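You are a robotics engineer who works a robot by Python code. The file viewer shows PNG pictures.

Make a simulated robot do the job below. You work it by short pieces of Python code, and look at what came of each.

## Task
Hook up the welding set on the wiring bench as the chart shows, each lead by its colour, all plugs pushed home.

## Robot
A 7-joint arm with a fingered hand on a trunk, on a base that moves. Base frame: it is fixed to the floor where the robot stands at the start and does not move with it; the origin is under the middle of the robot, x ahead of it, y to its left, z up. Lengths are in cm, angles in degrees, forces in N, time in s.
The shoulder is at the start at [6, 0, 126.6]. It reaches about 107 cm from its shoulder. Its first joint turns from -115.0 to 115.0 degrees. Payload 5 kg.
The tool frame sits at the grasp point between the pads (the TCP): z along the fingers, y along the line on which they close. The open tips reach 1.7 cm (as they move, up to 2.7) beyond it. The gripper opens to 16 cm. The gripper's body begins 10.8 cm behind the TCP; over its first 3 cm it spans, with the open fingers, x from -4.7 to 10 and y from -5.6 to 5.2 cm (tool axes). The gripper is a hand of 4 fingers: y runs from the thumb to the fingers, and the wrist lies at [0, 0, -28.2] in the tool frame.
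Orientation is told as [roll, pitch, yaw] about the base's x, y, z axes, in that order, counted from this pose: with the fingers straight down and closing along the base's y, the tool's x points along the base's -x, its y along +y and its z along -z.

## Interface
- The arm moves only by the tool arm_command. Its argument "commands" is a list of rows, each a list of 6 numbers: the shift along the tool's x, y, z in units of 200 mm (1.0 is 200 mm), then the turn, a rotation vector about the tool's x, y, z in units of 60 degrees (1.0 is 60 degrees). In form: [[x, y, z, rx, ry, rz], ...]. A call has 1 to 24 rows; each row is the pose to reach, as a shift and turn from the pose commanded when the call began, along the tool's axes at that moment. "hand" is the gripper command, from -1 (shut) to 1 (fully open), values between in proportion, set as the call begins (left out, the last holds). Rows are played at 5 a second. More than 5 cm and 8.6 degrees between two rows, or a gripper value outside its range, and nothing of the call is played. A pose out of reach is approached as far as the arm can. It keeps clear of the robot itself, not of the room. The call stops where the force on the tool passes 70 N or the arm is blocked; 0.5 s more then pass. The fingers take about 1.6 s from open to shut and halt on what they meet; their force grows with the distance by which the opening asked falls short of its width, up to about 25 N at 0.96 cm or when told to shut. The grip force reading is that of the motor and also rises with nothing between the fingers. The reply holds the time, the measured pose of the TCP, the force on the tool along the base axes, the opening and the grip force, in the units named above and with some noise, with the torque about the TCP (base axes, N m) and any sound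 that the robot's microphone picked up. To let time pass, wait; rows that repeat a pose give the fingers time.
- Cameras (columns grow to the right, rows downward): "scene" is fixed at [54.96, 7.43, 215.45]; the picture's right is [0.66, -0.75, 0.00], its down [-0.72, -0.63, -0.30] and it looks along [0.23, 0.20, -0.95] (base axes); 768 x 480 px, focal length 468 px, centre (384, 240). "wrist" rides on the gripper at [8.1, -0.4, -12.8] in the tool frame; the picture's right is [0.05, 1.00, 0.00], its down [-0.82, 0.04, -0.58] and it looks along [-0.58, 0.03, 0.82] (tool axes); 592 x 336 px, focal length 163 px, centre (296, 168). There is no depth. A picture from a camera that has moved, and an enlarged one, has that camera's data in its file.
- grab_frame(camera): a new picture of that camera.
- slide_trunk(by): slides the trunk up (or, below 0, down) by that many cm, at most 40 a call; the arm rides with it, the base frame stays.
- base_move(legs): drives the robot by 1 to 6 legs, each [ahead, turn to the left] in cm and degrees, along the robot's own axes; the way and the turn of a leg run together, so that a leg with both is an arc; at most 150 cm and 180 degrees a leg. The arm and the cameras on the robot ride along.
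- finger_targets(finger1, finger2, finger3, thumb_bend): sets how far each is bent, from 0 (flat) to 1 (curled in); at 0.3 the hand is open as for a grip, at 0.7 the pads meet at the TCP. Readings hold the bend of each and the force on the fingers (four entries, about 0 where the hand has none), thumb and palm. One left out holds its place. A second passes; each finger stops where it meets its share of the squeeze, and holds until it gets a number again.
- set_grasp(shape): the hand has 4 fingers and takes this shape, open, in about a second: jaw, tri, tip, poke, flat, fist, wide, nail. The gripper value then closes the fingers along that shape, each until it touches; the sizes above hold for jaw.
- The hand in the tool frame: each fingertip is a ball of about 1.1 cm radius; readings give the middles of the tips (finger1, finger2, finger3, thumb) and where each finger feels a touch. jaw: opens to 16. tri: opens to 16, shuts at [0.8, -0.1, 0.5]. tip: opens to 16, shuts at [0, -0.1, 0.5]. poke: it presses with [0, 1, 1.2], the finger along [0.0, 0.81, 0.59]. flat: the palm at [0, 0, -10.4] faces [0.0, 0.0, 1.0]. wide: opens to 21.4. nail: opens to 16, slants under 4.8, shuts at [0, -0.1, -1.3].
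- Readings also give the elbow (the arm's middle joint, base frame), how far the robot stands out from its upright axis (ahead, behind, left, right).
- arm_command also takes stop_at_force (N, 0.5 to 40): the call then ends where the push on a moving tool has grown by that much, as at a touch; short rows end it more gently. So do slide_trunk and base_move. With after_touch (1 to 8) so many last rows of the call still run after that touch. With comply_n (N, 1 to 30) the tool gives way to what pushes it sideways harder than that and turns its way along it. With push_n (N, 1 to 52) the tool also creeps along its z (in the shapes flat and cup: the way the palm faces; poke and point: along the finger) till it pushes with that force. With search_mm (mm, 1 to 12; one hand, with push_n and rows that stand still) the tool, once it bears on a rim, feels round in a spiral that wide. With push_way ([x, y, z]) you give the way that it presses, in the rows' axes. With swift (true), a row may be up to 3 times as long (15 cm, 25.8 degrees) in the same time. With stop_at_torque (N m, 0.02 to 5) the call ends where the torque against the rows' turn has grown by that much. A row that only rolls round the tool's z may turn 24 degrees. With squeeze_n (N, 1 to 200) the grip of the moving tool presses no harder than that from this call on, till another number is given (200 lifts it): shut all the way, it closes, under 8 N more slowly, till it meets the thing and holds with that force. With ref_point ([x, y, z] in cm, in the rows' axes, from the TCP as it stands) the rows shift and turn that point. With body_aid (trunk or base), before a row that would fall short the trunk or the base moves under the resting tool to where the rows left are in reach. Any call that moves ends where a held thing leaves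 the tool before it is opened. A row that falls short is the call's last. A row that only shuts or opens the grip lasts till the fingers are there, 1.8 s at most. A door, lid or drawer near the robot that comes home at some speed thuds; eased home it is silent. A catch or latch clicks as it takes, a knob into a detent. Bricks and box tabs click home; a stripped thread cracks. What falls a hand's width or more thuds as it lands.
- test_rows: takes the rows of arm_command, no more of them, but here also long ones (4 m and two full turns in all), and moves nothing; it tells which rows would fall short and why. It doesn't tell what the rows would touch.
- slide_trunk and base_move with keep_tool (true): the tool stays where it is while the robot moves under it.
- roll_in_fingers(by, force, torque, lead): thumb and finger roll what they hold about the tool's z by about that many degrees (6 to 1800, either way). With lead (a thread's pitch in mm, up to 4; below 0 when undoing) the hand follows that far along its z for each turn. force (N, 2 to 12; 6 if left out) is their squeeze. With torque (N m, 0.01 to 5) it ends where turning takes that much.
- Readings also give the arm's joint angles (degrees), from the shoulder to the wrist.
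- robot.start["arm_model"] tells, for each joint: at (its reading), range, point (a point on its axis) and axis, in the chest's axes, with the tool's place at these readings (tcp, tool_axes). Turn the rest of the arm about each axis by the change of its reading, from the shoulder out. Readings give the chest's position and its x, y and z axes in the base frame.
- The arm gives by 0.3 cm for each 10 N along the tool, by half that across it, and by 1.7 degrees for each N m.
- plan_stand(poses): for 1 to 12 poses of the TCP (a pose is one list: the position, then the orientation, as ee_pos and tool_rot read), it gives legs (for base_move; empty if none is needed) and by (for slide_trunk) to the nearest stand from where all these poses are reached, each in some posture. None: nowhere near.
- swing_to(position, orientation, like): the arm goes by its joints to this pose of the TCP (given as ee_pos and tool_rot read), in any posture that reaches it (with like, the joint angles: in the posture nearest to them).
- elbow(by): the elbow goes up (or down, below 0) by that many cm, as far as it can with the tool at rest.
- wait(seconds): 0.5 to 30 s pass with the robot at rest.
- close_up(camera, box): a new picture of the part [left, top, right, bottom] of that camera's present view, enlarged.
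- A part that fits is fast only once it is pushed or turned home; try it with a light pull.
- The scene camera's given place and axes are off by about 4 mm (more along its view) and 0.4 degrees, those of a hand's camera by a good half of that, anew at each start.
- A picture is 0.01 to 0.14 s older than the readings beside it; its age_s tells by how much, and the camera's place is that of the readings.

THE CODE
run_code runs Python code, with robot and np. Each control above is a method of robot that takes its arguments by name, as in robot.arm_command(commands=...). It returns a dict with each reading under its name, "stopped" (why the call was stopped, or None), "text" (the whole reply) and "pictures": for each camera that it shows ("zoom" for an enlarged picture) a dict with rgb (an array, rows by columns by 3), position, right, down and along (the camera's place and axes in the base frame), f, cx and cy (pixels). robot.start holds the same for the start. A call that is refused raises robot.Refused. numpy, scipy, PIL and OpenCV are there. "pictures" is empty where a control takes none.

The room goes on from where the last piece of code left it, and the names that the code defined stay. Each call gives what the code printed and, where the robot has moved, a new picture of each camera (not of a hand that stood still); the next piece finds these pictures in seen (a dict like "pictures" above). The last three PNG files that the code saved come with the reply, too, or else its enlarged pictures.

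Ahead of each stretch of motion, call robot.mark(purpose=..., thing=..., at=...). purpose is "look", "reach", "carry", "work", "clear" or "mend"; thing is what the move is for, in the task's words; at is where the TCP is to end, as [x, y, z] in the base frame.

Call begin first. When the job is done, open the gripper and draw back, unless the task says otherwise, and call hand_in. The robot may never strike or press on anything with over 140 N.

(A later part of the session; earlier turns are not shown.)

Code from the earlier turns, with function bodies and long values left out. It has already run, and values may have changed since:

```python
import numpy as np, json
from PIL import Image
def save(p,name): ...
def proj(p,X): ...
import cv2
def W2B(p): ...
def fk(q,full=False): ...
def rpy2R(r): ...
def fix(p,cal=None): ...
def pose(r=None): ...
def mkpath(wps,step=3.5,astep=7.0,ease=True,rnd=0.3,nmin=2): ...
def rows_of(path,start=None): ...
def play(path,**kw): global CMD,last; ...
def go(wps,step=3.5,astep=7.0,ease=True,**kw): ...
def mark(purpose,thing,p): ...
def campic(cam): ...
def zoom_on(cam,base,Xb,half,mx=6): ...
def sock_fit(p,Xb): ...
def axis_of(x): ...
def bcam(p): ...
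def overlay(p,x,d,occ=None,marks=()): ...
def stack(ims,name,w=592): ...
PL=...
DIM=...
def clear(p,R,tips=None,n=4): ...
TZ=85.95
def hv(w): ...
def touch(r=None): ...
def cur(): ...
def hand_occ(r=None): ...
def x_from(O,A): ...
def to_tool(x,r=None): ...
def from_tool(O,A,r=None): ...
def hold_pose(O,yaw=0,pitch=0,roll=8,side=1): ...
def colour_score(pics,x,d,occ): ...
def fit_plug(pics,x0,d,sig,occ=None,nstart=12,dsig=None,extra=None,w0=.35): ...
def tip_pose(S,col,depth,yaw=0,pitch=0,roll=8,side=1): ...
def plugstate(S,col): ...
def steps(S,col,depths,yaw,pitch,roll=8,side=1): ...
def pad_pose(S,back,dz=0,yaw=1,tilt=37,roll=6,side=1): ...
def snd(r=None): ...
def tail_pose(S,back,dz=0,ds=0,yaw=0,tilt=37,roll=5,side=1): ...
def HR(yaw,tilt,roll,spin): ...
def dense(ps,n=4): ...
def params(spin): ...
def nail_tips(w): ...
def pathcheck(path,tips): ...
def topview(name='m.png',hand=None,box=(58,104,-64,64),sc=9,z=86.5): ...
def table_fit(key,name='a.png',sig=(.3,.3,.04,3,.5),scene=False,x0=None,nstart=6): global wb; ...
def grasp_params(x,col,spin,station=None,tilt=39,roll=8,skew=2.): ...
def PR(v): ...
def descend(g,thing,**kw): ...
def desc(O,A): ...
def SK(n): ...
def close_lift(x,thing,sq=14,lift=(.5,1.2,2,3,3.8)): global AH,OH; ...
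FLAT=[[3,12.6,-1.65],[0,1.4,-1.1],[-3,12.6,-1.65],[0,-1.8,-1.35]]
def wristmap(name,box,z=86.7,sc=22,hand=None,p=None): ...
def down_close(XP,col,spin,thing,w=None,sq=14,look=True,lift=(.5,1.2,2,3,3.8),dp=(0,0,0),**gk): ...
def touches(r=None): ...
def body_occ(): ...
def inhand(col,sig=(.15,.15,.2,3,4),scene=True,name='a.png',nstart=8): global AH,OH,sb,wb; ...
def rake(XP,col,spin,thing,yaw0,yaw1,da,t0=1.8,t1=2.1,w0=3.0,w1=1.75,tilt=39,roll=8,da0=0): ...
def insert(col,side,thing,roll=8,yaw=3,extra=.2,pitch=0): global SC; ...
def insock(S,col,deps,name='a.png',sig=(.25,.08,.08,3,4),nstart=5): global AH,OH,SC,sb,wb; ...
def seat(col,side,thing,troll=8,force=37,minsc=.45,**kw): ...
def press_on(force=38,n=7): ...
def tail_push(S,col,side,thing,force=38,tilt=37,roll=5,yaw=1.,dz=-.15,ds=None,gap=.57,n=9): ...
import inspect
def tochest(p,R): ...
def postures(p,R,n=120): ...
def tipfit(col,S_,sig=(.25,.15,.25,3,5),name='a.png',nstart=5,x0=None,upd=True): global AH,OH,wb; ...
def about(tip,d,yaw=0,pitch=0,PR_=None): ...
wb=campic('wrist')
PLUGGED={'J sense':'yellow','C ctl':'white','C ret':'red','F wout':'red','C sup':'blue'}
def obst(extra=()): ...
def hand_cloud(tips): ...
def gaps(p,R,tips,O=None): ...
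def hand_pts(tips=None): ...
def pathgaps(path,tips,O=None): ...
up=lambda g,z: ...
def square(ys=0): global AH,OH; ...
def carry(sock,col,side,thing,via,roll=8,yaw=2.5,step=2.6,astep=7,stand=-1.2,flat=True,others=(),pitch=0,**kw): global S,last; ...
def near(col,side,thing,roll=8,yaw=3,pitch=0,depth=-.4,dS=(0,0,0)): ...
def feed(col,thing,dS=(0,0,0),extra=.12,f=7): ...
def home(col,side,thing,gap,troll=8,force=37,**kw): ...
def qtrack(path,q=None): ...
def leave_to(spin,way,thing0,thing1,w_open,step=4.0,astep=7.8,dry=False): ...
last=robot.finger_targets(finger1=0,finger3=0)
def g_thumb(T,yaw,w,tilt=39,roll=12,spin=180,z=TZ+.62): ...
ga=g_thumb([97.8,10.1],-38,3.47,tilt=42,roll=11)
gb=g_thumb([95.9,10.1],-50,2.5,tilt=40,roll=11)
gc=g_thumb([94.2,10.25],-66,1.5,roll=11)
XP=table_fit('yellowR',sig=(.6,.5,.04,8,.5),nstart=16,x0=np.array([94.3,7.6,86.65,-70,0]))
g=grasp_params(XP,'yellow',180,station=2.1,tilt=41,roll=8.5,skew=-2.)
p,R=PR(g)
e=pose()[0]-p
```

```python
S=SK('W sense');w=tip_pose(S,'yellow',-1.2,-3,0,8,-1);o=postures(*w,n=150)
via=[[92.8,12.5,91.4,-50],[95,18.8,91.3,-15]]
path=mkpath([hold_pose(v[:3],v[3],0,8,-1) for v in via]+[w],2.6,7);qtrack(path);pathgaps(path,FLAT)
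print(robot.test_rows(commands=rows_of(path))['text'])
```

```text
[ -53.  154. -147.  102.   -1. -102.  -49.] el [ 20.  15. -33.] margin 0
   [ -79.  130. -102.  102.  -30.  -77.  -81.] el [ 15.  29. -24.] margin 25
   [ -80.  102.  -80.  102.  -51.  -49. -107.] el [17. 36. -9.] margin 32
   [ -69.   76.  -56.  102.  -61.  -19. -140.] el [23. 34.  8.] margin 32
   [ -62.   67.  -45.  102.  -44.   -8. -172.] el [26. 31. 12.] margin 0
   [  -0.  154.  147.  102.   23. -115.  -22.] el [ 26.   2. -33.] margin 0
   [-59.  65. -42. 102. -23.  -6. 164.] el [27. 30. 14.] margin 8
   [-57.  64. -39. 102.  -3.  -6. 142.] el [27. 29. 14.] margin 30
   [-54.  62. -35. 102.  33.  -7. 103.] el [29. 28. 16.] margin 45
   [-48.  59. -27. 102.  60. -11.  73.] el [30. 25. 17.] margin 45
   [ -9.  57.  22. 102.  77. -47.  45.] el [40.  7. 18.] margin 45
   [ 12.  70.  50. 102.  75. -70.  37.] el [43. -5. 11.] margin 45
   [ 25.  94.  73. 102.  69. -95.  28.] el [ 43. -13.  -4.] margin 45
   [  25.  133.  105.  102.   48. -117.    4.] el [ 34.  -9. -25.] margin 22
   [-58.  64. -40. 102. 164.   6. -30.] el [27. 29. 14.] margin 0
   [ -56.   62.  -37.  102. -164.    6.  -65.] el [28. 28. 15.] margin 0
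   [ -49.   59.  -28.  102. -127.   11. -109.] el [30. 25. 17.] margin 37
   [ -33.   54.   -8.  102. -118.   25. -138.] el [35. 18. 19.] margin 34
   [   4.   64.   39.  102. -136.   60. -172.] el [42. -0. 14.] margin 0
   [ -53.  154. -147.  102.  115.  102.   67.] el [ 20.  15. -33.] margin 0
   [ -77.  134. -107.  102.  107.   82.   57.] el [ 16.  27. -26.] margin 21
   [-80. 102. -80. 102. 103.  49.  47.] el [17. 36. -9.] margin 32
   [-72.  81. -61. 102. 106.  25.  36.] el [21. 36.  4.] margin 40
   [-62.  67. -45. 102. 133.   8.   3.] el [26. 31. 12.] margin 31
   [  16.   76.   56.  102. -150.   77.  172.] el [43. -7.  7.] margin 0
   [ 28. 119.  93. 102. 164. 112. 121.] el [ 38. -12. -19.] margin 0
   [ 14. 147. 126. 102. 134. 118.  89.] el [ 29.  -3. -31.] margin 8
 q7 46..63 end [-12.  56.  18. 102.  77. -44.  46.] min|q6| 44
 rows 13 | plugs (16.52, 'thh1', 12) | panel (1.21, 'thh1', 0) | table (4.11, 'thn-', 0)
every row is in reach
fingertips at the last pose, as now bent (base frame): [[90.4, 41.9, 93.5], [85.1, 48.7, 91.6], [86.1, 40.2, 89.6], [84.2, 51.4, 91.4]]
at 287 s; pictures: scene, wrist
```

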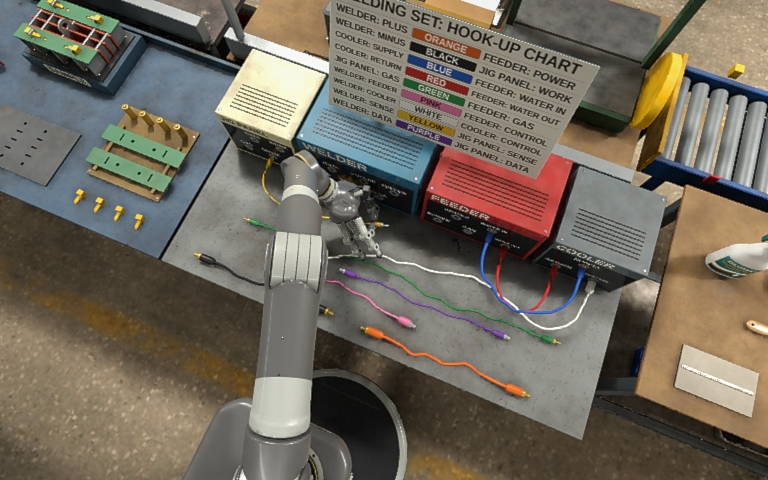

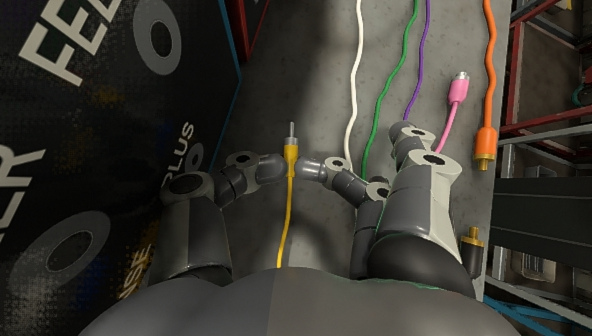

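```python
r=carry('W sense','yellow',-1,'yellow lead, right plug',via=via,yaw=2.5,others=['W cooler','W data','W plus'])
```

```text
rows 13 | plugs (16.58, 'thh1', 12) | panel (1.23, 'thh1', 0) | table (4.11, 'thn-', 0)
t 291.3 stop None | p [96.75 20.48 90.8 ] z [ 0.65 -0.14 -0.75] | F [ 0.51  0.25 -0.1 ] M [-0.    0.02  0.  ] | w 13.08 g 11.8 ff [0.1, 10.9, 0.0, 0.0, 10.8, 0.1] | tips [[2.96, 12.53, -1.55], [0.02, 1.2, -1.16], [-3.1, 12.7, -1.66], [-0.02, -1.6, -1.32]] | q [-11.7, 56.2, 18.3, 102.3, 75.6, -43.8, 46.5] el [ 64.43   8.5  145.38]
['touch: [-, [-0.24, 0.48, -0.2], -, [-0.11, -0.79, -0.18]]']
plug [98.85 20.69 90.93 -1.1   5.65] score 0.51 n 1
plug [98.86 20.64 90.75 -2.03  0.9 ] score 0.40 n 2
 in hand: O [ 1.68 -0.29  1.23] tilt 35.1 yslope -0.8 axis at x=0: [-0.   -0.26  0.05] station -2.06
wrist W sense d [-0.06 -0.31] R 1.461 inl 1.00 ok
wrist W cooler d [-0.11 -0.13] R 1.439 inl 0.99 ok
wrist W data d [ 0.04 -0.13] R 1.445 inl 1.00 ok
wrist W plus d [-0.23 -0.27] R 1.455 inl 1.00 ok
rms 0.34 {'scene': array([-0.27,  0.18, -0.37, -0.13,  0.03,  0.14]), 'wrist': array([ 0.36, -0.23, -0.11, -0.29, -0.07, -0.01])} []
[101.6   20.47  90.93]
 tip-socket [-1.27  0.19  0.15] yaw,pitch [-1.1   5.65]
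at 291 s; pictures: scene, wrist, a.png
```

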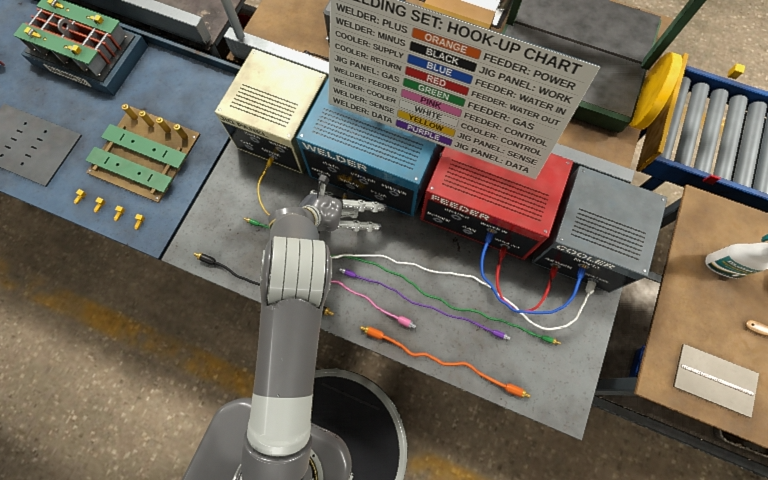

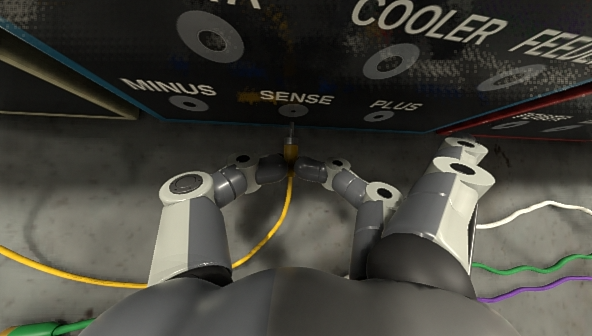

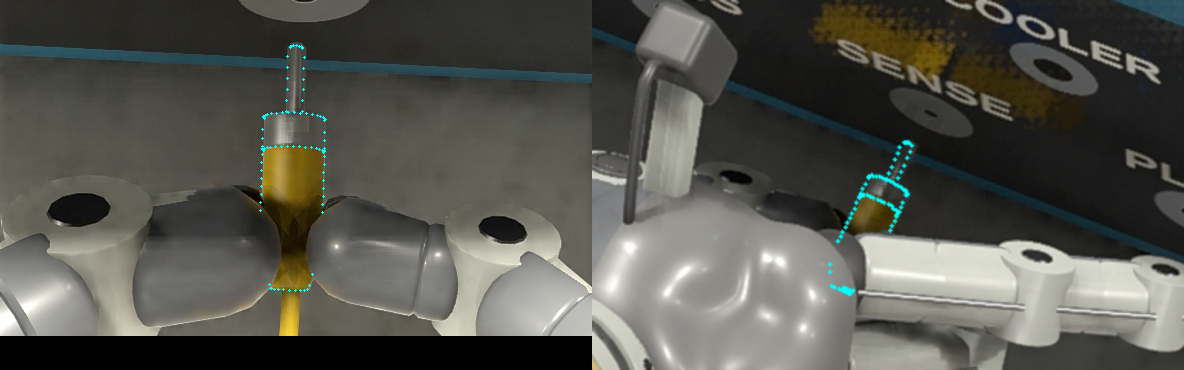

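```python
OH,AH=to_tool(np.array([98.85,20.69,90.93,-1.3,2.5]));desc(OH,AH)
r=near('yellow',-1,'yellow lead, right plug',yaw=2,depth=-.4)
def relook(sock,col,name='a.png',sig=(.08,.06,.08,1.2,1.5)):
    global S,wb
    x=inhand(col,sig=sig,nstart=6,scene=False,name=name)
    pw=zoom_on('wrist',wb,S,2.2);X,R_,inl,uv,im=sock_fit(pw,S);print('socket seen at',X-S,'R %.3f inl %.2f'%(R_,inl));plugstate(S,col)
    pz=zoom_on('wrist',wb,S+[-.6,0,0],1.);im=overlay(pz,x,DIM[col],hand_occ(),marks=[S]);stack([(255*(np.asarray(pz['rgb'])/255)**.55).astype(np.uint8),im],'b.png')
    return (X-S) if inl>.6 else np.zeros(3)
dS=relook('W sense','yellow')
```

```text
in hand: O [ 1.69 -0.29  1.23] tilt 38.2 yslope -1.1 axis at x=0: [ 0.   -0.25 -0.1 ] station -2.15
t 292.3 stop None | p [97.77 20.43 90.96] z [ 0.62 -0.14 -0.78] | F [0.38 0.51 0.1 ] M [-0.02 -0.02  0.01] | w 13.08 g 10.7 ff [0.0, 10.8, 0.0, 0.0, 10.8, 0.0] | tips [[2.96, 12.53, -1.55], [0.02, 1.2, -1.16], [-3.1, 12.7, -1.66], [-0.02, -1.6, -1.32]] | q [-11.2, 56.4, 18.1, 99.4, 81.1, -40.5, 38.8] el [ 64.67   8.59 145.33]
 tip-socket [-0.23  0.11  0.08] yaw,pitch [-1.7   0.15]
plug [99.89 20.46 90.96 -2.02  2.42] score 0.49 n 1
 in hand: O [ 1.67 -0.13  1.3 ] tilt 36.0 yslope -0.4 axis at x=0: [ 0.   -0.11  0.09] station -2.06
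socket seen at [ 0.   -0.07 -0.09] R 1.436 inl 0.99
 tip-socket [-0.22 -0.07  0.1 ] yaw,pitch [-2.02  2.42]
at 292 s; pictures: scene, wrist, a.png, b.png
```

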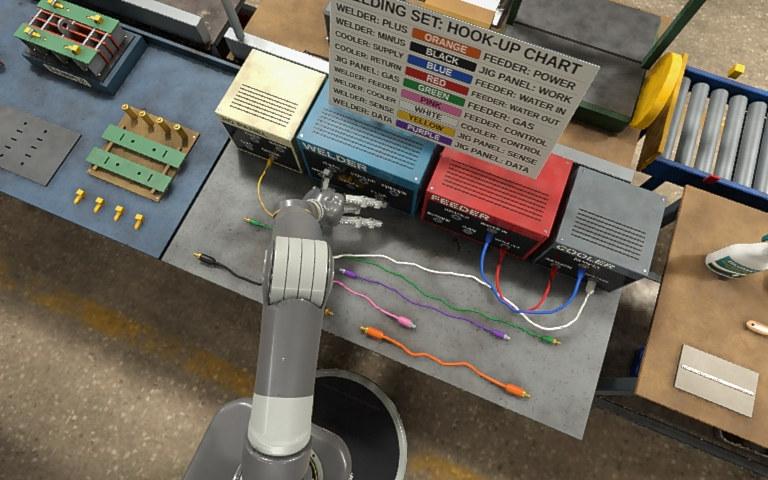

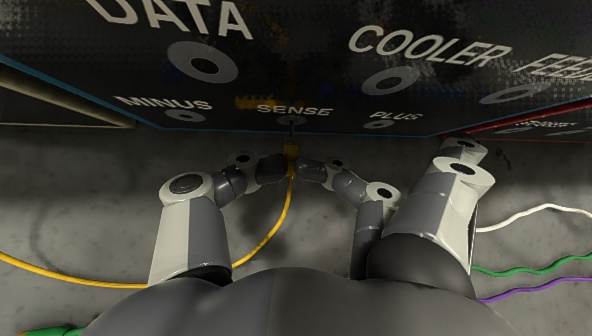

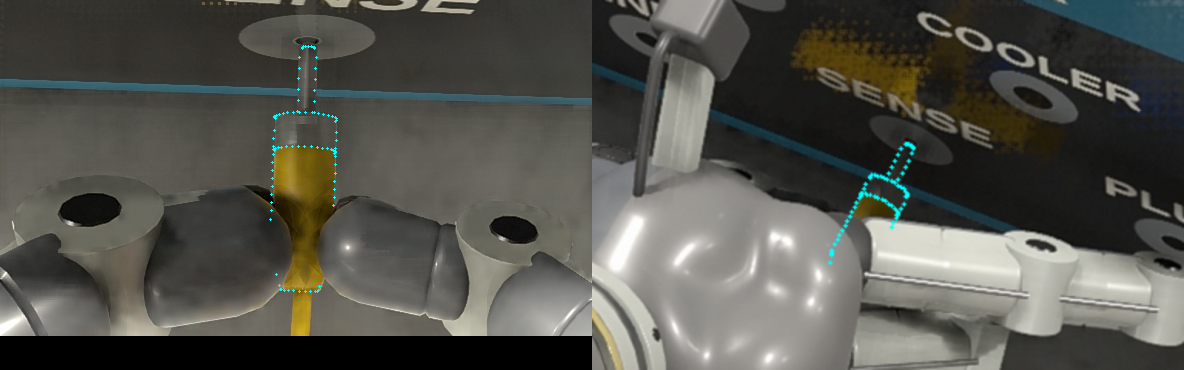

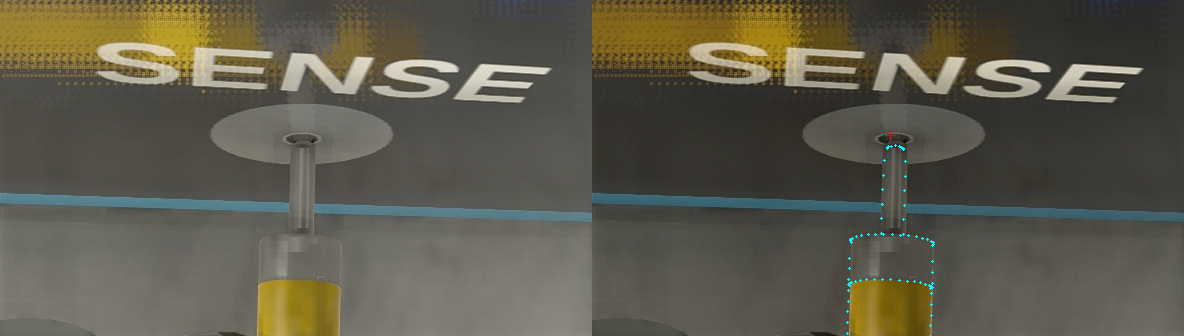

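```python
gap=feed('yellow','yellow lead, right plug',dS=(0,-.07,0),f=4,extra=.05)
print(gaps(*pose(),last['fingertips']))
```

```text
tip-socket [-0.22  0.    0.1 ] yaw,pitch [-2.02  2.42]
t 293.4 stop stopped in row 3: the force on the tool changed by as much as was asked; the commanded pose now lies on the row's line, as far along as the tool got | p [97.93 20.3  90.58] z [ 0.62 -0.13 -0.78] | F [-0.7  -0.19  0.2 ] M [0.03 0.03 0.01] | w 13.08 g 11.3 ff [0.0, 11.5, 0.0, 0.0, 11.3, 0.0] | tips [[2.96, 12.53, -1.55], [0.02, 1.2, -1.16], [-3.1, 12.7, -1.66], [-0.02, -1.6, -1.32]] | q [-11.2, 56.6, 18.0, 99.2, 80.9, -40.5, 39.0] el [ 64.67   8.57 145.17]
['touch: [-, [-0.2, 0.49, -0.14], -, [-0.27, -0.74, -0.19]]', "stopped in row 3: the force on the tool changed by as much as was asked; the commanded pose now lies on the row's line, as far along as the tool got"]
 tip-socket [-0.06 -0.19 -0.28] yaw,pitch [-1.92  2.42]
gap 1.48 score 0.55 [(1.48, 0.55), (1.19, 0.3), (0.5, 0.27)]
 tip-socket [ 0.02 -0.11 -0.07] yaw,pitch [-2.17  4.7 ]
plugs 16.86 thh1 | panel 1.89 f1 | table 4.08 thn-
at 293 s; pictures: scene, wrist, b.png
```

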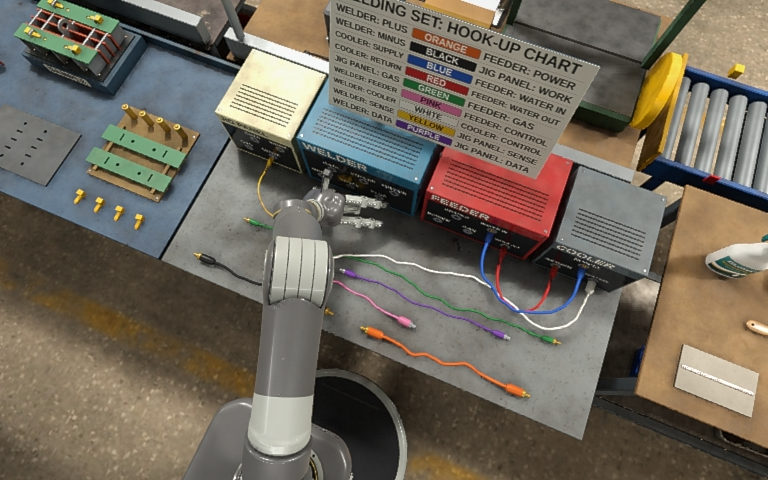

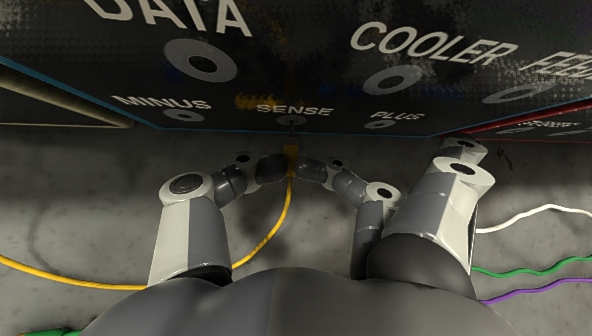

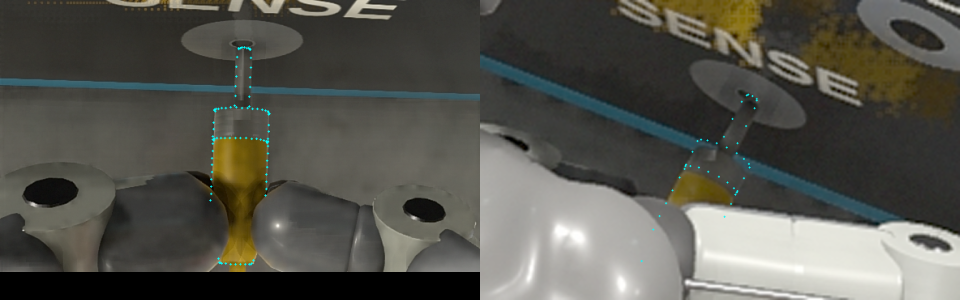

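```python
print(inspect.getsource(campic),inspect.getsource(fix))
L=[];C=[]
for i in range(12):
    r=robot.grab_frame(camera='wrist');
    if i==0:print([k for k in r.keys()])
    if 'ee_pos' in r:L.append(np.r_[W2B(r['ee_pos']),r['tool_rot'],r['t']])
    C.append(np.r_[W2B(r['pictures']['wrist']['position']),r['pictures']['wrist']['along']])
L=np.array(L);C=np.array(C);print(L);print(C.mean(0),C.std(0)*10)
```

```text
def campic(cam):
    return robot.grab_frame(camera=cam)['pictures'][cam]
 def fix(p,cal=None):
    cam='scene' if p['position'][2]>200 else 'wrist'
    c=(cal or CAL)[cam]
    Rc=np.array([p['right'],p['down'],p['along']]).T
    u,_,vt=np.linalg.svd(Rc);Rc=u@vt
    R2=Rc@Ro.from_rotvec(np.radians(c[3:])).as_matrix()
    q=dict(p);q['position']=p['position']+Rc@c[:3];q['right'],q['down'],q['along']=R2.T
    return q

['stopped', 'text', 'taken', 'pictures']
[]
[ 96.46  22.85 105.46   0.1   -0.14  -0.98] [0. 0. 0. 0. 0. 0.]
at 293 s; pictures: none, as the robot has not moved
```

```python
def cam_in_tool(r,p):
    P=np.array(r['ee_pos']);R=rpy2R(r['tool_rot']);return R.T@(p['position']-P),R.T@np.array([p['right'],p['down'],p['along']]).T
g_=campic('wrist');print(g_['position'],last['pictures'].get('wrist',{}).get('position'),seen['wrist']['position'])
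np.set_printoptions(precision=3)
print(cam_in_tool(last,g_));print(cam_in_tool(robot.start,robot.start['pictures']['wrist']))
print(last['ee_pos'],last['tool_rot']);print(last['text'])
pq,Rq=fk(np.array(last['joint angles']));print(pq-tochest(*pose())[0])
np.set_printoptions(precision=2)
import glob,os;fs=sorted(glob.glob('*'),key=os.path.getmtime);print(len(fs),fs[-12:])
```

```text
[ 84.4   52.   105.46] None [ 84.4   52.   105.46]
(array([  8.151,  -0.462, -12.783]), array([[ 0.05 , -0.816, -0.576],
       [ 0.999,  0.039,  0.031],
       [-0.003, -0.577,  0.817]]))
(array([  8.07 ,  -0.622, -12.789]), array([[ 0.052, -0.815, -0.578],
       [ 0.999,  0.041,  0.032],
       [-0.002, -0.579,  0.816]]))
[86.59, 50.04, 90.58] [9.8, 38.1, -158.3]
t: 293.4
ee_pos: [86.59, 50.04, 90.58]
tool_rot: [9.8, 38.1, -158.3]
contact_force: [-0.6, -0.4, 0.2]
moment: [0.02, 0.04, 0.01]
width: 13.08
grasp_force: 11.3
shape: fingers
bend: [0.0, 0.74, 0.0, 0.6]
finger forces: [0.0, 11.5, 0.0, 0.0, 11.3, 0.0]
fingertips: [[2.96, 12.53, -1.55], [0.02, 1.2, -1.16], [-3.1, 12.7, -1.66], [-0.02, -1.6, -1.32]]
touch: [-, [-0.2, 0.49, -0.14], -, [-0.27, -0.74, -0.19]]
joint angles: [-11.2, 56.6, 18.0, 99.2, 80.9, -40.5, 39.0]
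elbow: [58.7, 28.45, 145.17]
joints allow a turn about the tool's z of: [140.0, -360.0]
trunk travel left (down, up): [-87.9, 11.1]
robot x, y, heading: [23.65, 8.29, 18.3]
stands out: [75.3, 30.2, 34.5, 34.5]
chest position: [23.55, 8.53, 126.78]
chest axes: [[0.9497, 0.3132, 0.0], [-0.3132, 0.9497, -0.0002], [0.0, 0.0002, 1.0]]
stopped in row 3: the force on the tool changed by as much as was asked; the commanded pose now lies on the row's line, as far along as the tool got
[-0.043 -0.066 -0.089]
7 ['now.json', 'printed.txt', 'c.png', 'm.png', 'a.png', 'b.png', 'pics']
at 293 s; pictures: none, as the robot has not moved
```

```python
fs=sorted(glob.glob('pics/*'),key=os.path.getmtime);print(len(fs),fs[-6:])
im=Image.open([f for f in fs if 'wrist' in f][-1]);print(im.info)
print(open('now.json').read()[:1500])
```

```text
1582 ['pics/542_zoom.png', 'pics/523_wrist.png', 'pics/445_scene.png', 'pics/840_wrist.png', 'pics/070_wrist.png', 'pics/840_scene.png']
{}
{"scene": "pics/854_scene", "wrist": "pics/854_wrist"}
at 293 s; pictures: none, as the robot has not moved
```

```python
def tipzoom(S_,name='b.png'):
    wb_=campic('wrist');sb_=campic('scene');out=[]
    for cam,base in(('wrist',wb_),('scene',sb_)):
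        pz=zoom_on(cam,base,S_+[-.3,0,0],.3,mx=6);c=bcam(pz);u,v=proj(c,S_+[-.2,0,0]);k=c['f']/((S_-c['position'])@c['along']);h=int(1.7*k)
        im=np.pad(np.asarray(pz['rgb']),((h,h),(h,h),(0,0)));u=int(u)+h;v=int(v)+h;im=im[v-h*3//4:v+h*3//4,u-h:u+h].astype(float)
        lo,hi=np.percentile(im,[.5,99.5]);im=np.clip((im-lo)/(hi-lo+1e-6),0,1)**.8*255
        out.append(cv2.resize(im.astype(np.uint8),(640,480),interpolation=cv2.INTER_CUBIC))
    Image.fromarray(np.hstack(out)).save(name)
tipzoom(S)
wb=campic('wrist');pw=zoom_on('wrist',wb,S,2.2);X,R_,inl,uv,im=sock_fit(pw,S);print(X-S,R_,inl)
```

```text
[0.   0.   0.39] 1.381862434429331 0.9444444444444444
at 293 s; pictures: b.png
```

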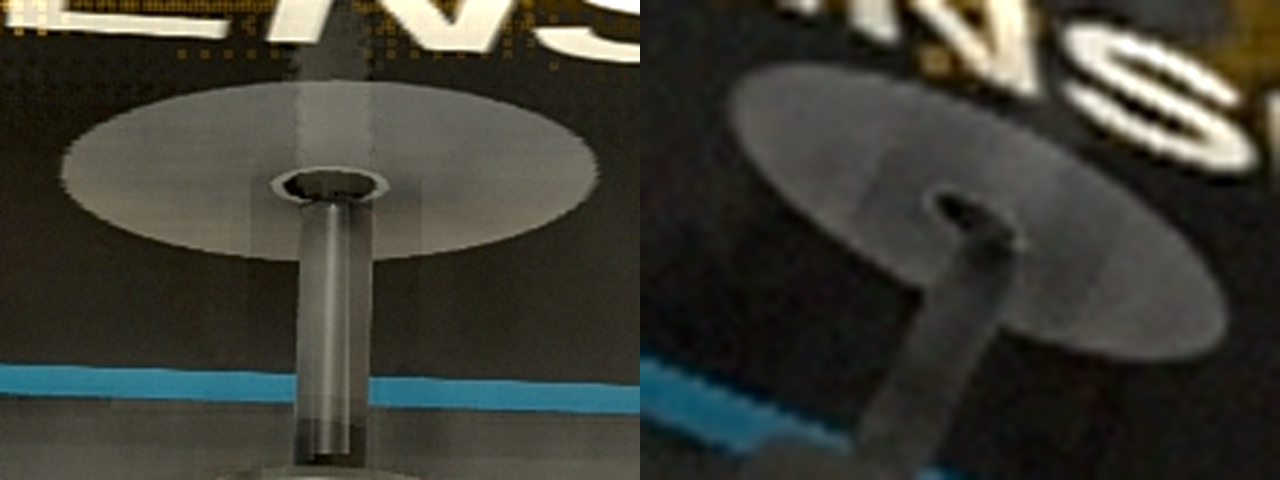

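```python
P_,R_=cur();e=np.array([0,.06,.18]);mark('work','yellow lead, right plug',P_+[1,0,.18])
r=play([(P_+[-.1,0,0]+e*.6,R_)]+[(P_+e+[d_,0,0],R_) for d_ in(-.05,.12,.3,.5,.75,1.0,1.0)],stop_at_force=4);print(snd())
x=insock(S,'yellow',[0,.4,.9],sig=(.15,.1,.15,3,4),nstart=5);gap=S[0]-x[0];tipzoom(S)
```

```text
t 295.5 stop stopped in row 8: the force on the tool changed by as much as was asked; the commanded pose now lies on the row's line, as far along as the tool got | p [98.47 20.57 90.82] z [ 0.62 -0.14 -0.78] | F [-0.88 -0.44  0.1 ] M [ 0.    0.   -0.02] | w 13.08 g 11.6 ff [0.1, 11.7, 0.0, 0.1, 11.2, 0.0] | tips [[2.96, 12.53, -1.55], [0.02, 1.2, -1.16], [-3.1, 12.7, -1.66], [-0.02, -1.6, -1.32]] | q [-11.4, 56.7, 17.9, 98.2, 82.2, -40.1, 37.3] el [ 64.32   8.49 145.16]
['touch: [-, [-0.1, 0.54, -0.16], -, [-0.34, -0.76, -0.26]]', "stopped in row 8: the force on the tool changed by as much as was asked; the commanded pose now lies on the row's line, as far along as the tool got"]
gap 1.14 score 0.55 [(1.46, 0.35), (1.14, 0.55), (0.45, 0.32)]
 tip-socket [ 0.36 -0.03  0.04] yaw,pitch [-2.34  3.9 ]
at 295 s; pictures: scene, wrist, a.png, b.png
```

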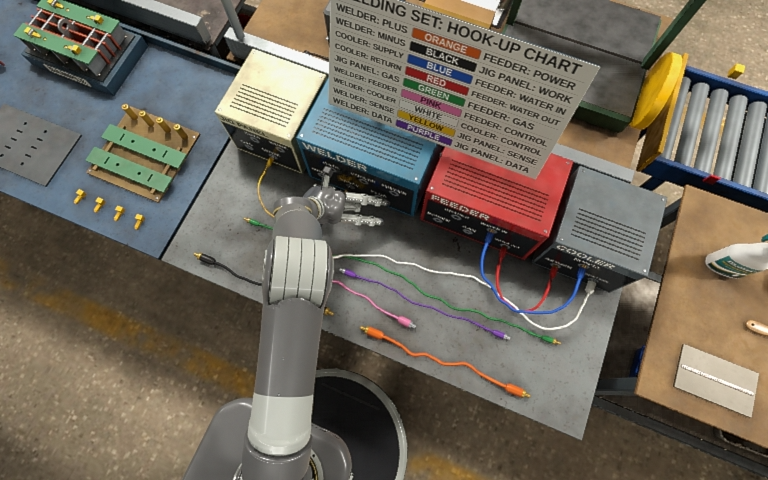

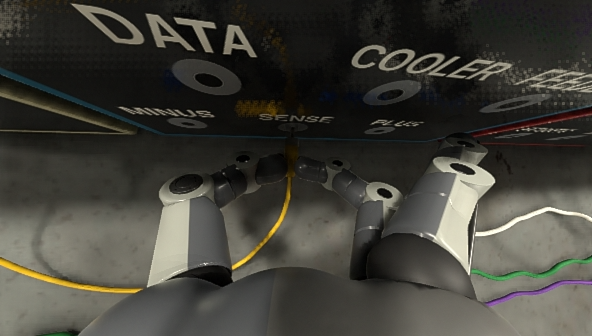

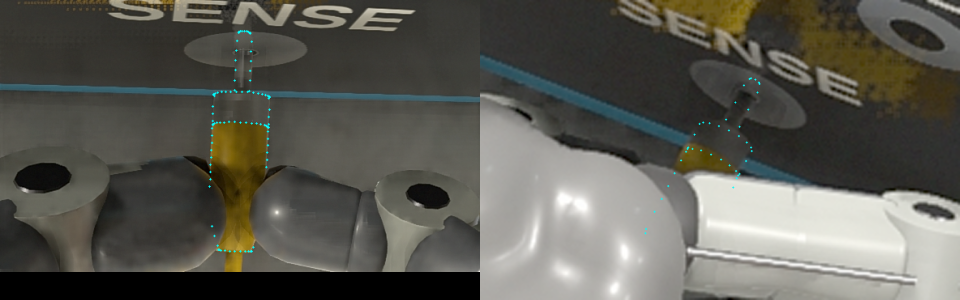

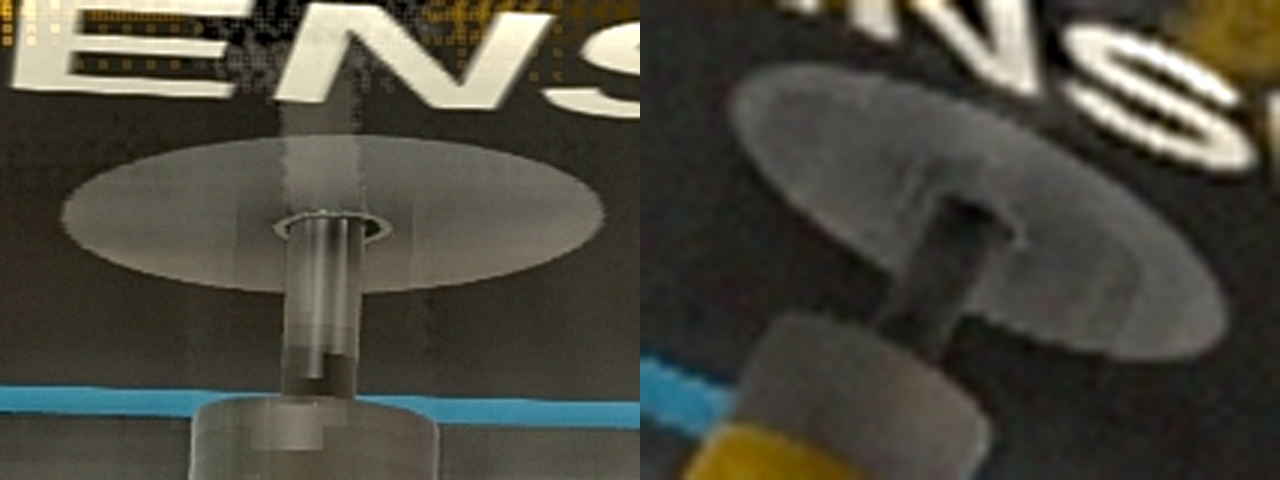

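```python
P_,R_=cur();r=play([(P_+[d_,-.04,-.02],R_) for d_ in(.2,.4,.45)],stop_at_force=8);print(snd())
x=insock(S,'yellow',[.4,.7,.9],sig=(.15,.1,.15,3,4),nstart=4,name='b.png');gap=S[0]-x[0]
if gap<1.05: ok=home('yellow',-1,'yellow lead, right plug',min(gap,.75))
```

```text
t 296.5 stop None | p [98.56 20.41 90.79] z [ 0.62 -0.13 -0.78] | F [-4.87  0.56  0.2 ] M [0.01 0.01 0.03] | w 13.08 g 11.9 ff [0.0, 12.7, 0.0, 0.0, 11.8, 0.1] | tips [[2.96, 12.53, -1.55], [0.02, 1.2, -1.16], [-3.1, 12.7, -1.66], [-0.02, -1.6, -1.32]] | q [-11.3, 56.9, 17.8, 97.7, 82.5, -39.8, 36.7] el [ 64.69   8.61 144.84]
['touch: [-, [-0.06, 0.49, -0.25], -, [-0.19, -0.75, -0.21]]']
gap 0.85 score 0.53 [(0.86, 0.52), (0.85, 0.53), (0.67, 0.36)]
 tip-socket [ 0.65  0.06 -0.  ] yaw,pitch [-2.3   3.69]
t 297.8 stop None | p [96.91 20.09 89.99] z [ 0.6  -0.12 -0.79] | F [ 0.54 -0.28  0.3 ] M [0.02 0.   0.01] | w 2.02 g 0.0 ff [0.0, 0.0, 0.1, 0.0, 0.0, 0.0] | tips [[3.02, 12.49, -1.42], [0.05, 1.96, -1.19], [-2.94, 12.28, -1.36], [0.03, -2.29, -1.36]] | q [-10.8, 56.3, 17.9, 100.7, 79.8, -38.9, 38.1] el [ 64.74   8.48 145.23]
 off by [-0.37  0.01 -0.21]
t 301.4 stop None | p [97.96 20.29 89.62] z [ 0.6  -0.12 -0.79] | F [-34.81  -2.38   0.2 ] M [ 0.04 -0.42  0.  ] | w 0.09 g 4.9 ff [0.0, 26.4, 0.1, 0.1, 8.1, 0.0] | tips [[2.91, 11.56, -0.89], [-0.02, 0.69, -1.37], [-3.04, 11.58, -0.74], [0.03, -1.05, -1.63]] | q [-11.3, 57.8, 17.2, 97.4, 82.1, -37.7, 34.4] el [ 65.09   8.79 144.6 ]
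['mean force: [-20.06, -8.88, 0.21]', 'touch: [-, [0.74, 0.34, -0.95], -, [0.71, -0.29, -0.98]]', 'heard: snap']
gap -0.00 score 0.54 [(0.71, 0.34), (-0.0, 0.54)]
 tip-socket [1.5  0.06 0.06] yaw,pitch [-0.16  3.5 ]
SNAP
at 301 s; pictures: scene, wrist, b.png, a.png
```

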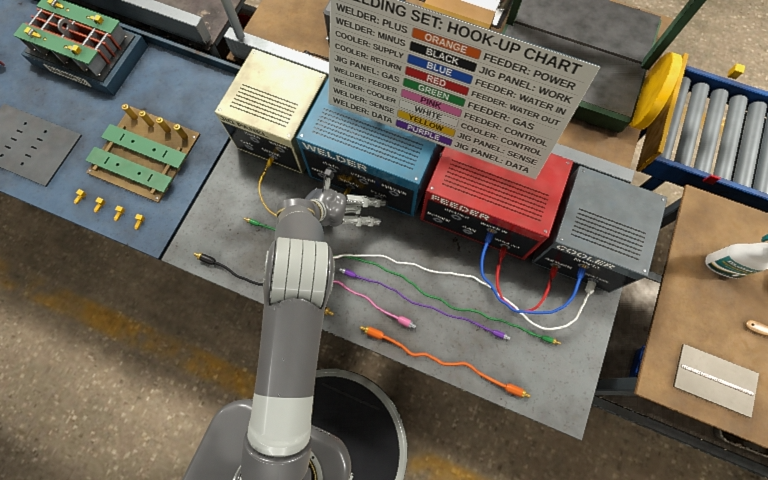

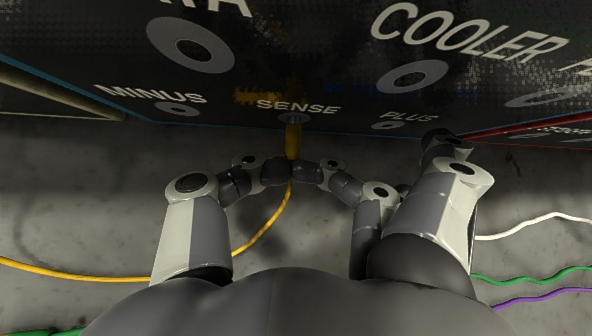

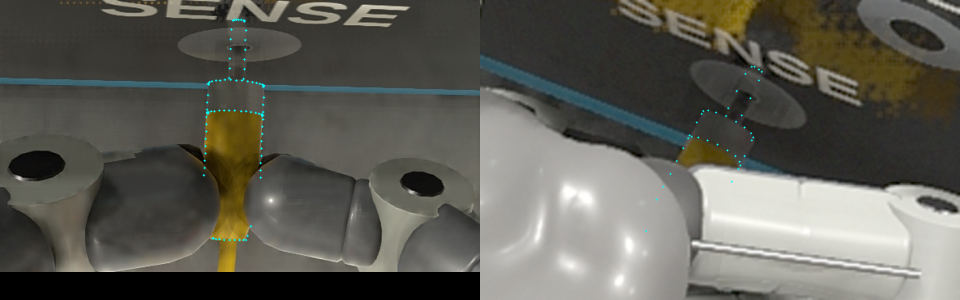

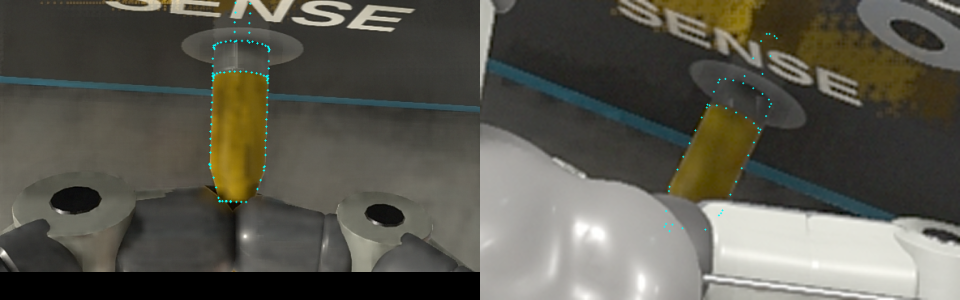

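```python
PLUGGED['W sense']='yellow'
way=[[88,17,96.5,15,36,-8,180],[72,2,95,75,39,-8,180],[66.1,-2.7,91,93,41,-8,180]]
def seq(spin,gs,step=5,astep=8):
    p0=params(spin);path=mkpath(dense([p0]+[np.array(g_,float) for g_ in gs]),step,astep,ease=False);qtrack(path);n=len(path)
    if n>24:path=[path[int(round(i))] for i in np.linspace(0,n-1,24)]
    print('  ',robot.test_rows(commands=rows_of(path))['text'].split('\n')[0])
seq(180,way)
nxt=[[66.1,-2.7,86.6,93,41,-8,180],[75,3,97,60,41,-8,180],[98,11.3,91,0,41,-8,180]]
seq(180,way+nxt)
seq(180,way+nxt+[[85,0,97,-40,41,-8,180],[72,-17,87,-125,41,-8,180]])
```

```text
q7 -18..47 end [ 88.  77.  59. 126. -57.  45. -18.] min|q6| 3
   every row is in reach
 q7 -19..57 end [ -5.  53.  13. 107.  56. -35.  53.] min|q6| 0
   every row is in reach
 q7 -19..76 end [  4.  60.  -0.  97. 162. -68.  76.] min|q6| 0
   every row is in reach
at 301 s; pictures: scene, wrist
```

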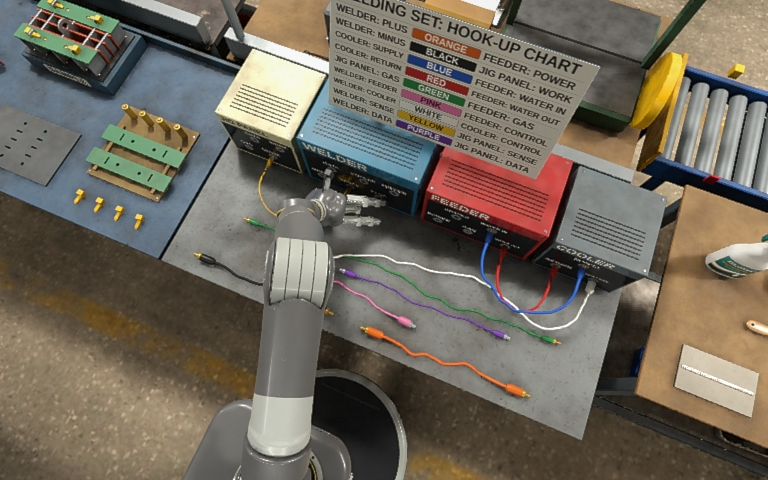

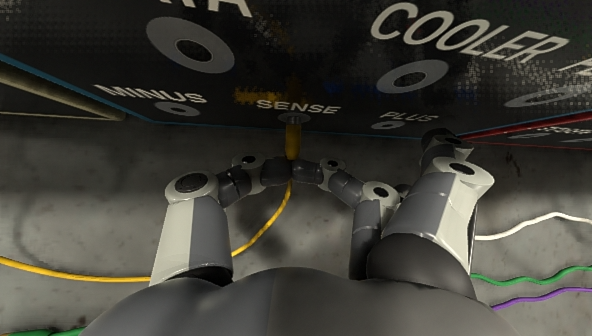

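```python
r=leave_to(180,way,'yellow lead, right plug','orange lead, left plug',2.7)
XP=table_fit('orangeL',sig=(.6,.6,.04,5,.5),nstart=12)
g=grasp_params(XP,'orange',180,station=2.8,tilt=41);W=clear(*PR(g),tips=nail_tips(2.7))
topview('m.png',hand=[W],box=(58,104,-52,58),sc=10);
```

```text
rows 13 | plugs (4.84, 'thn-', 0) | panel (6.23, 'f1', 0) | table (4.36, 'thn-', 12)
 q7 -18..47 end [ 88.  77.  59. 126. -57.  45. -18.] min|q6| 2
t 302.7 stop None | p [91.36 17.62 95.04] z [ 0.61 -0.01 -0.79] | F [-0.51  0.06  0.2 ] M [0.   0.01 0.01] | w 2.75 g 0.1 ff [0.0, 0.1, 0.0, 0.0, 0.1, 0.0] | tips [[2.96, 12.53, -1.42], [-0.03, 2.54, -1.2], [-3.01, 12.14, -1.21], [0.02, -2.66, -1.43]] | q [-3.2, 45.0, 21.6, 117.0, 63.2, -34.9, 41.4] el [ 60.98   3.79 151.89]
t 305.7 stop None | p [66.69 -2.54 91.16] z [ 0.07  0.67 -0.74] | F [-1.2  -0.13  0.1 ] M [ 0.04 -0.    0.01] | w 2.79 g 0.1 ff [0.1, 0.1, 0.0, 0.1, 0.0, 0.0] | tips [[2.96, 12.53, -1.42], [-0.03, 2.54, -1.2], [-3.01, 12.14, -1.21], [0.02, -2.66, -1.43]] | q [85.9, 73.8, 57.0, 125.4, -50.9, 42.8, -21.7] el [ 36.87 -36.91 135.89]
[]
orangeL [65.91  0.3  87.09 91.02  0.03] moved [-0.19  0.14 -0.    0.27  0.03] score 0.62
 panel: [(22.09, 'f3'), (22.56, 'f1'), (24.38, 'f32'), (24.85, 'f12')]  table: [(-0.07, 'thn-'), (0.11, 'thh2'), (0.21, 'th'), (0.22, 'f2n-'), (0.39, 'f3')]
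at 306 s; pictures: scene, wrist, a.png, m.png
```

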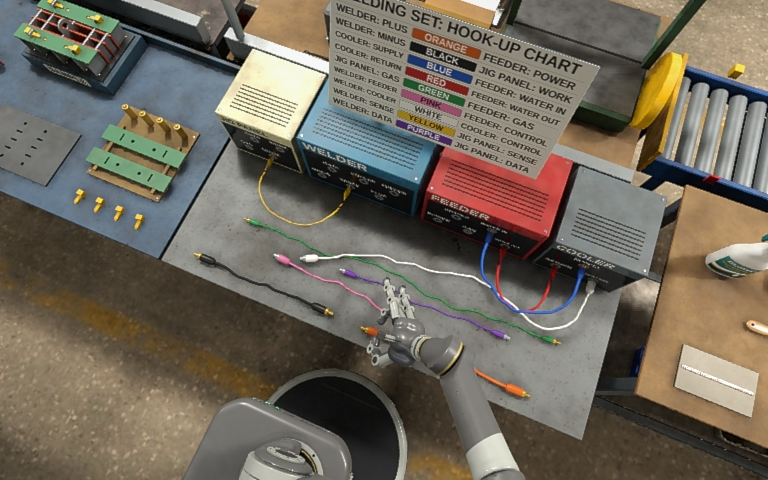

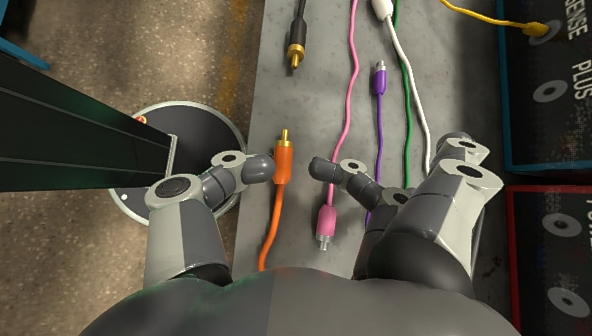

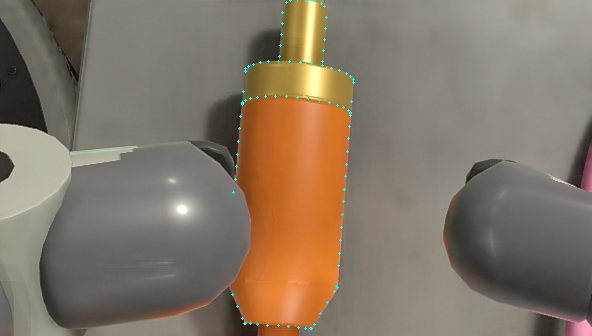

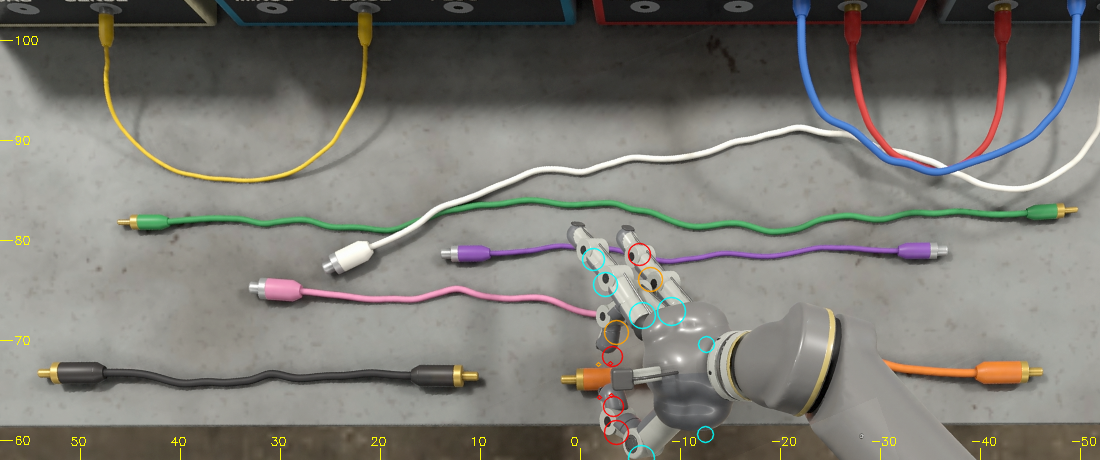

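```python
PB=0
def close_lift(x,thing,sq=14,lift=(.5,1.2,2,3,3.8),col=None):
    global OH,AH,PB,REF
    OH,AH=to_tool(x)
    r=play([cur()],hand=-1,squeeze_n=sq);print(snd())
    if col:
        wb_=campic('wrist');d=DIM[col];B=AH[0]>0;pw=zoom_on('wrist',wb_,x[:3]-(d[2]-d[0])/2*axis_of(x),(d[2]+d[0])/2+.9 if B else 1.3+d[3])
        y,_,sc=fit_plug([pw],x,d,(.2,.2,.2,3,4),hand_occ(),nstart=8,w0=.2);print(' on bench',y,'score %.2f'%sc,'z-true %.2f'%(y[2]-TZ-.05-d[3]));PB=y[4];REF=(pw,y,to_tool(y))
    P_,R_=cur();mark('carry',thing,P_+[0,0,lift[-1]])
    return play([(P_+[0,0,z],R_) for z in lift])
def down_close(XP,col,spin,thing,w=None,sq=200,look=True,lift=(.5,1.2,2,3,3.8),dp=(0,0,0),emax=.6,**gk):
    g=grasp_params(XP,col,spin,**gk);p,R=PR(g);p=p+dp;mark('reach',thing,p);kw={} if w is None else dict(hand=hv(w))
    h=pose()[0][2]-p[2];wps=[(p+[0,0,max(1.5,min(h-.6,2.5))],R),(p+[0,0,1.0],R)]
    r=go(wps,step=1.5,astep=5,**kw)
    if r['stopped']:return r
    r=go([(p+[0,0,-.5],R)],step=.35,ease=False,stop_at_force=3.5);print(snd());e=pose()[0]-p;print(' above plan by',e)
    if look:save(zoom_on('wrist',campic('wrist'),g[:3],3),'b.png')
    if e[2]>emax or np.linalg.norm(e[:2])>.5:print('NOT CLOSING');return r
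    r=close_lift(XP,thing,sq,lift,col);print(snd());inhand(col,sig=(.25,.25,.2,3,3));return r
r=down_close(XP,'orange',180,'orange lead, left plug',station=2.8,tilt=41)
```

```text
t 307.0 stop None | p [66.09 -2.31 87.54] z [ 0.12  0.65 -0.75] | F [-0.06 -0.82 -0.1 ] M [-0.01  0.01  0.01] | w 2.79 g 0.1 ff [0.1, 0.0, 0.1, 0.0, 0.0, 0.0] | tips [[2.96, 12.53, -1.42], [-0.03, 2.54, -1.2], [-3.01, 12.14, -1.21], [0.02, -2.66, -1.43]] | q [85.4, 75.8, 51.6, 126.4, -52.3, 34.2, -17.7] el [ 37.22 -36.86 134.03]
t 308.4 stop stopped in row 4: the force on the tool changed by as much as was asked; the commanded pose now lies on the row's line, as far along as the tool got | p [65.93 -2.37 86.66] z [ 0.11  0.65 -0.75] | F [-1.2  -0.13  1.7 ] M [-0.05  0.04  0.02] | w 2.77 g 0.1 ff [0.1, 0.0, 0.0, 0.1, 1.6, 0.0] | tips [[2.96, 12.53, -1.42], [-0.03, 2.54, -1.2], [-3.02, 12.49, -1.51], [0.05, -2.64, -1.44]] | q [84.8, 76.6, 50.7, 125.4, -52.3, 34.4, -18.1] el [ 37.44 -37.29 133.27]
['touch: [-, -, -, [-0.91, -2.76, -0.14]]', "stopped in row 4: the force on the tool changed by as much as was asked; the commanded pose now lies on the row's line, as far along as the tool got"]
 above plan by [-0.19  0.08  0.13]
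t 309.9 stop None | p [66.05 -2.57 86.81] z [ 0.13  0.65 -0.75] | F [2.05 0.48 4.8 ] M [-0.17 -0.58 -0.05] | w 1.34 g 24.5 ff [0.0, 20.5, 0.0, 0.0, 20.5, 0.0] | tips [[2.96, 11.09, -0.42], [-0.03, 1.72, -1.25], [-2.95, 11.8, -0.87], [0.04, -2.03, -1.39]] | q [85.2, 76.5, 50.8, 125.8, -52.5, 33.6, -18.2] el [ 37.23 -37.16 133.45]
['mean force: [0.87, 0.02, 2.49]', 'touch: [-, [0.09, 0.91, -0.5], -, [0.19, -1.21, -0.6]]']
 on bench [66.    0.18 87.17 89.88  0.63] score 0.63 z-true 0.08
t 311.6 stop None | p [66.06 -2.6  90.63] z [ 0.11  0.65 -0.75] | F [-0.38 -0.51 -1.5 ] M [ 0.07 -0.02  0.04] | w 1.17 g 25.1 ff [0.0, 21.7, 0.1, 0.0, 21.7, 0.0] | tips [[2.98, 9.4, 0.47], [0.06, 1.68, -1.21], [-2.97, 9.6, 0.4], [0.04, -2.03, -1.39]] | q [86.9, 72.7, 54.8, 127.9, -49.8, 37.1, -18.3] el [ 36.71 -36.71 136.48]
['touch: [-, [0.09, 0.96, -0.5], -, [0.23, -1.18, -0.61]]']
plug [65.85  0.16 90.68 90.35  1.98] score 0.62 n 1
plug [65.9   0.23 90.45 90.41  0.09] score 0.58 n 2
 in hand: O [ 2.03 -0.23  1.96] tilt 40.7 yslope -1.4 axis at x=0: [ 0.   -0.16  0.22] station -2.67
at 312 s; pictures: scene, wrist, b.png, a.png
```

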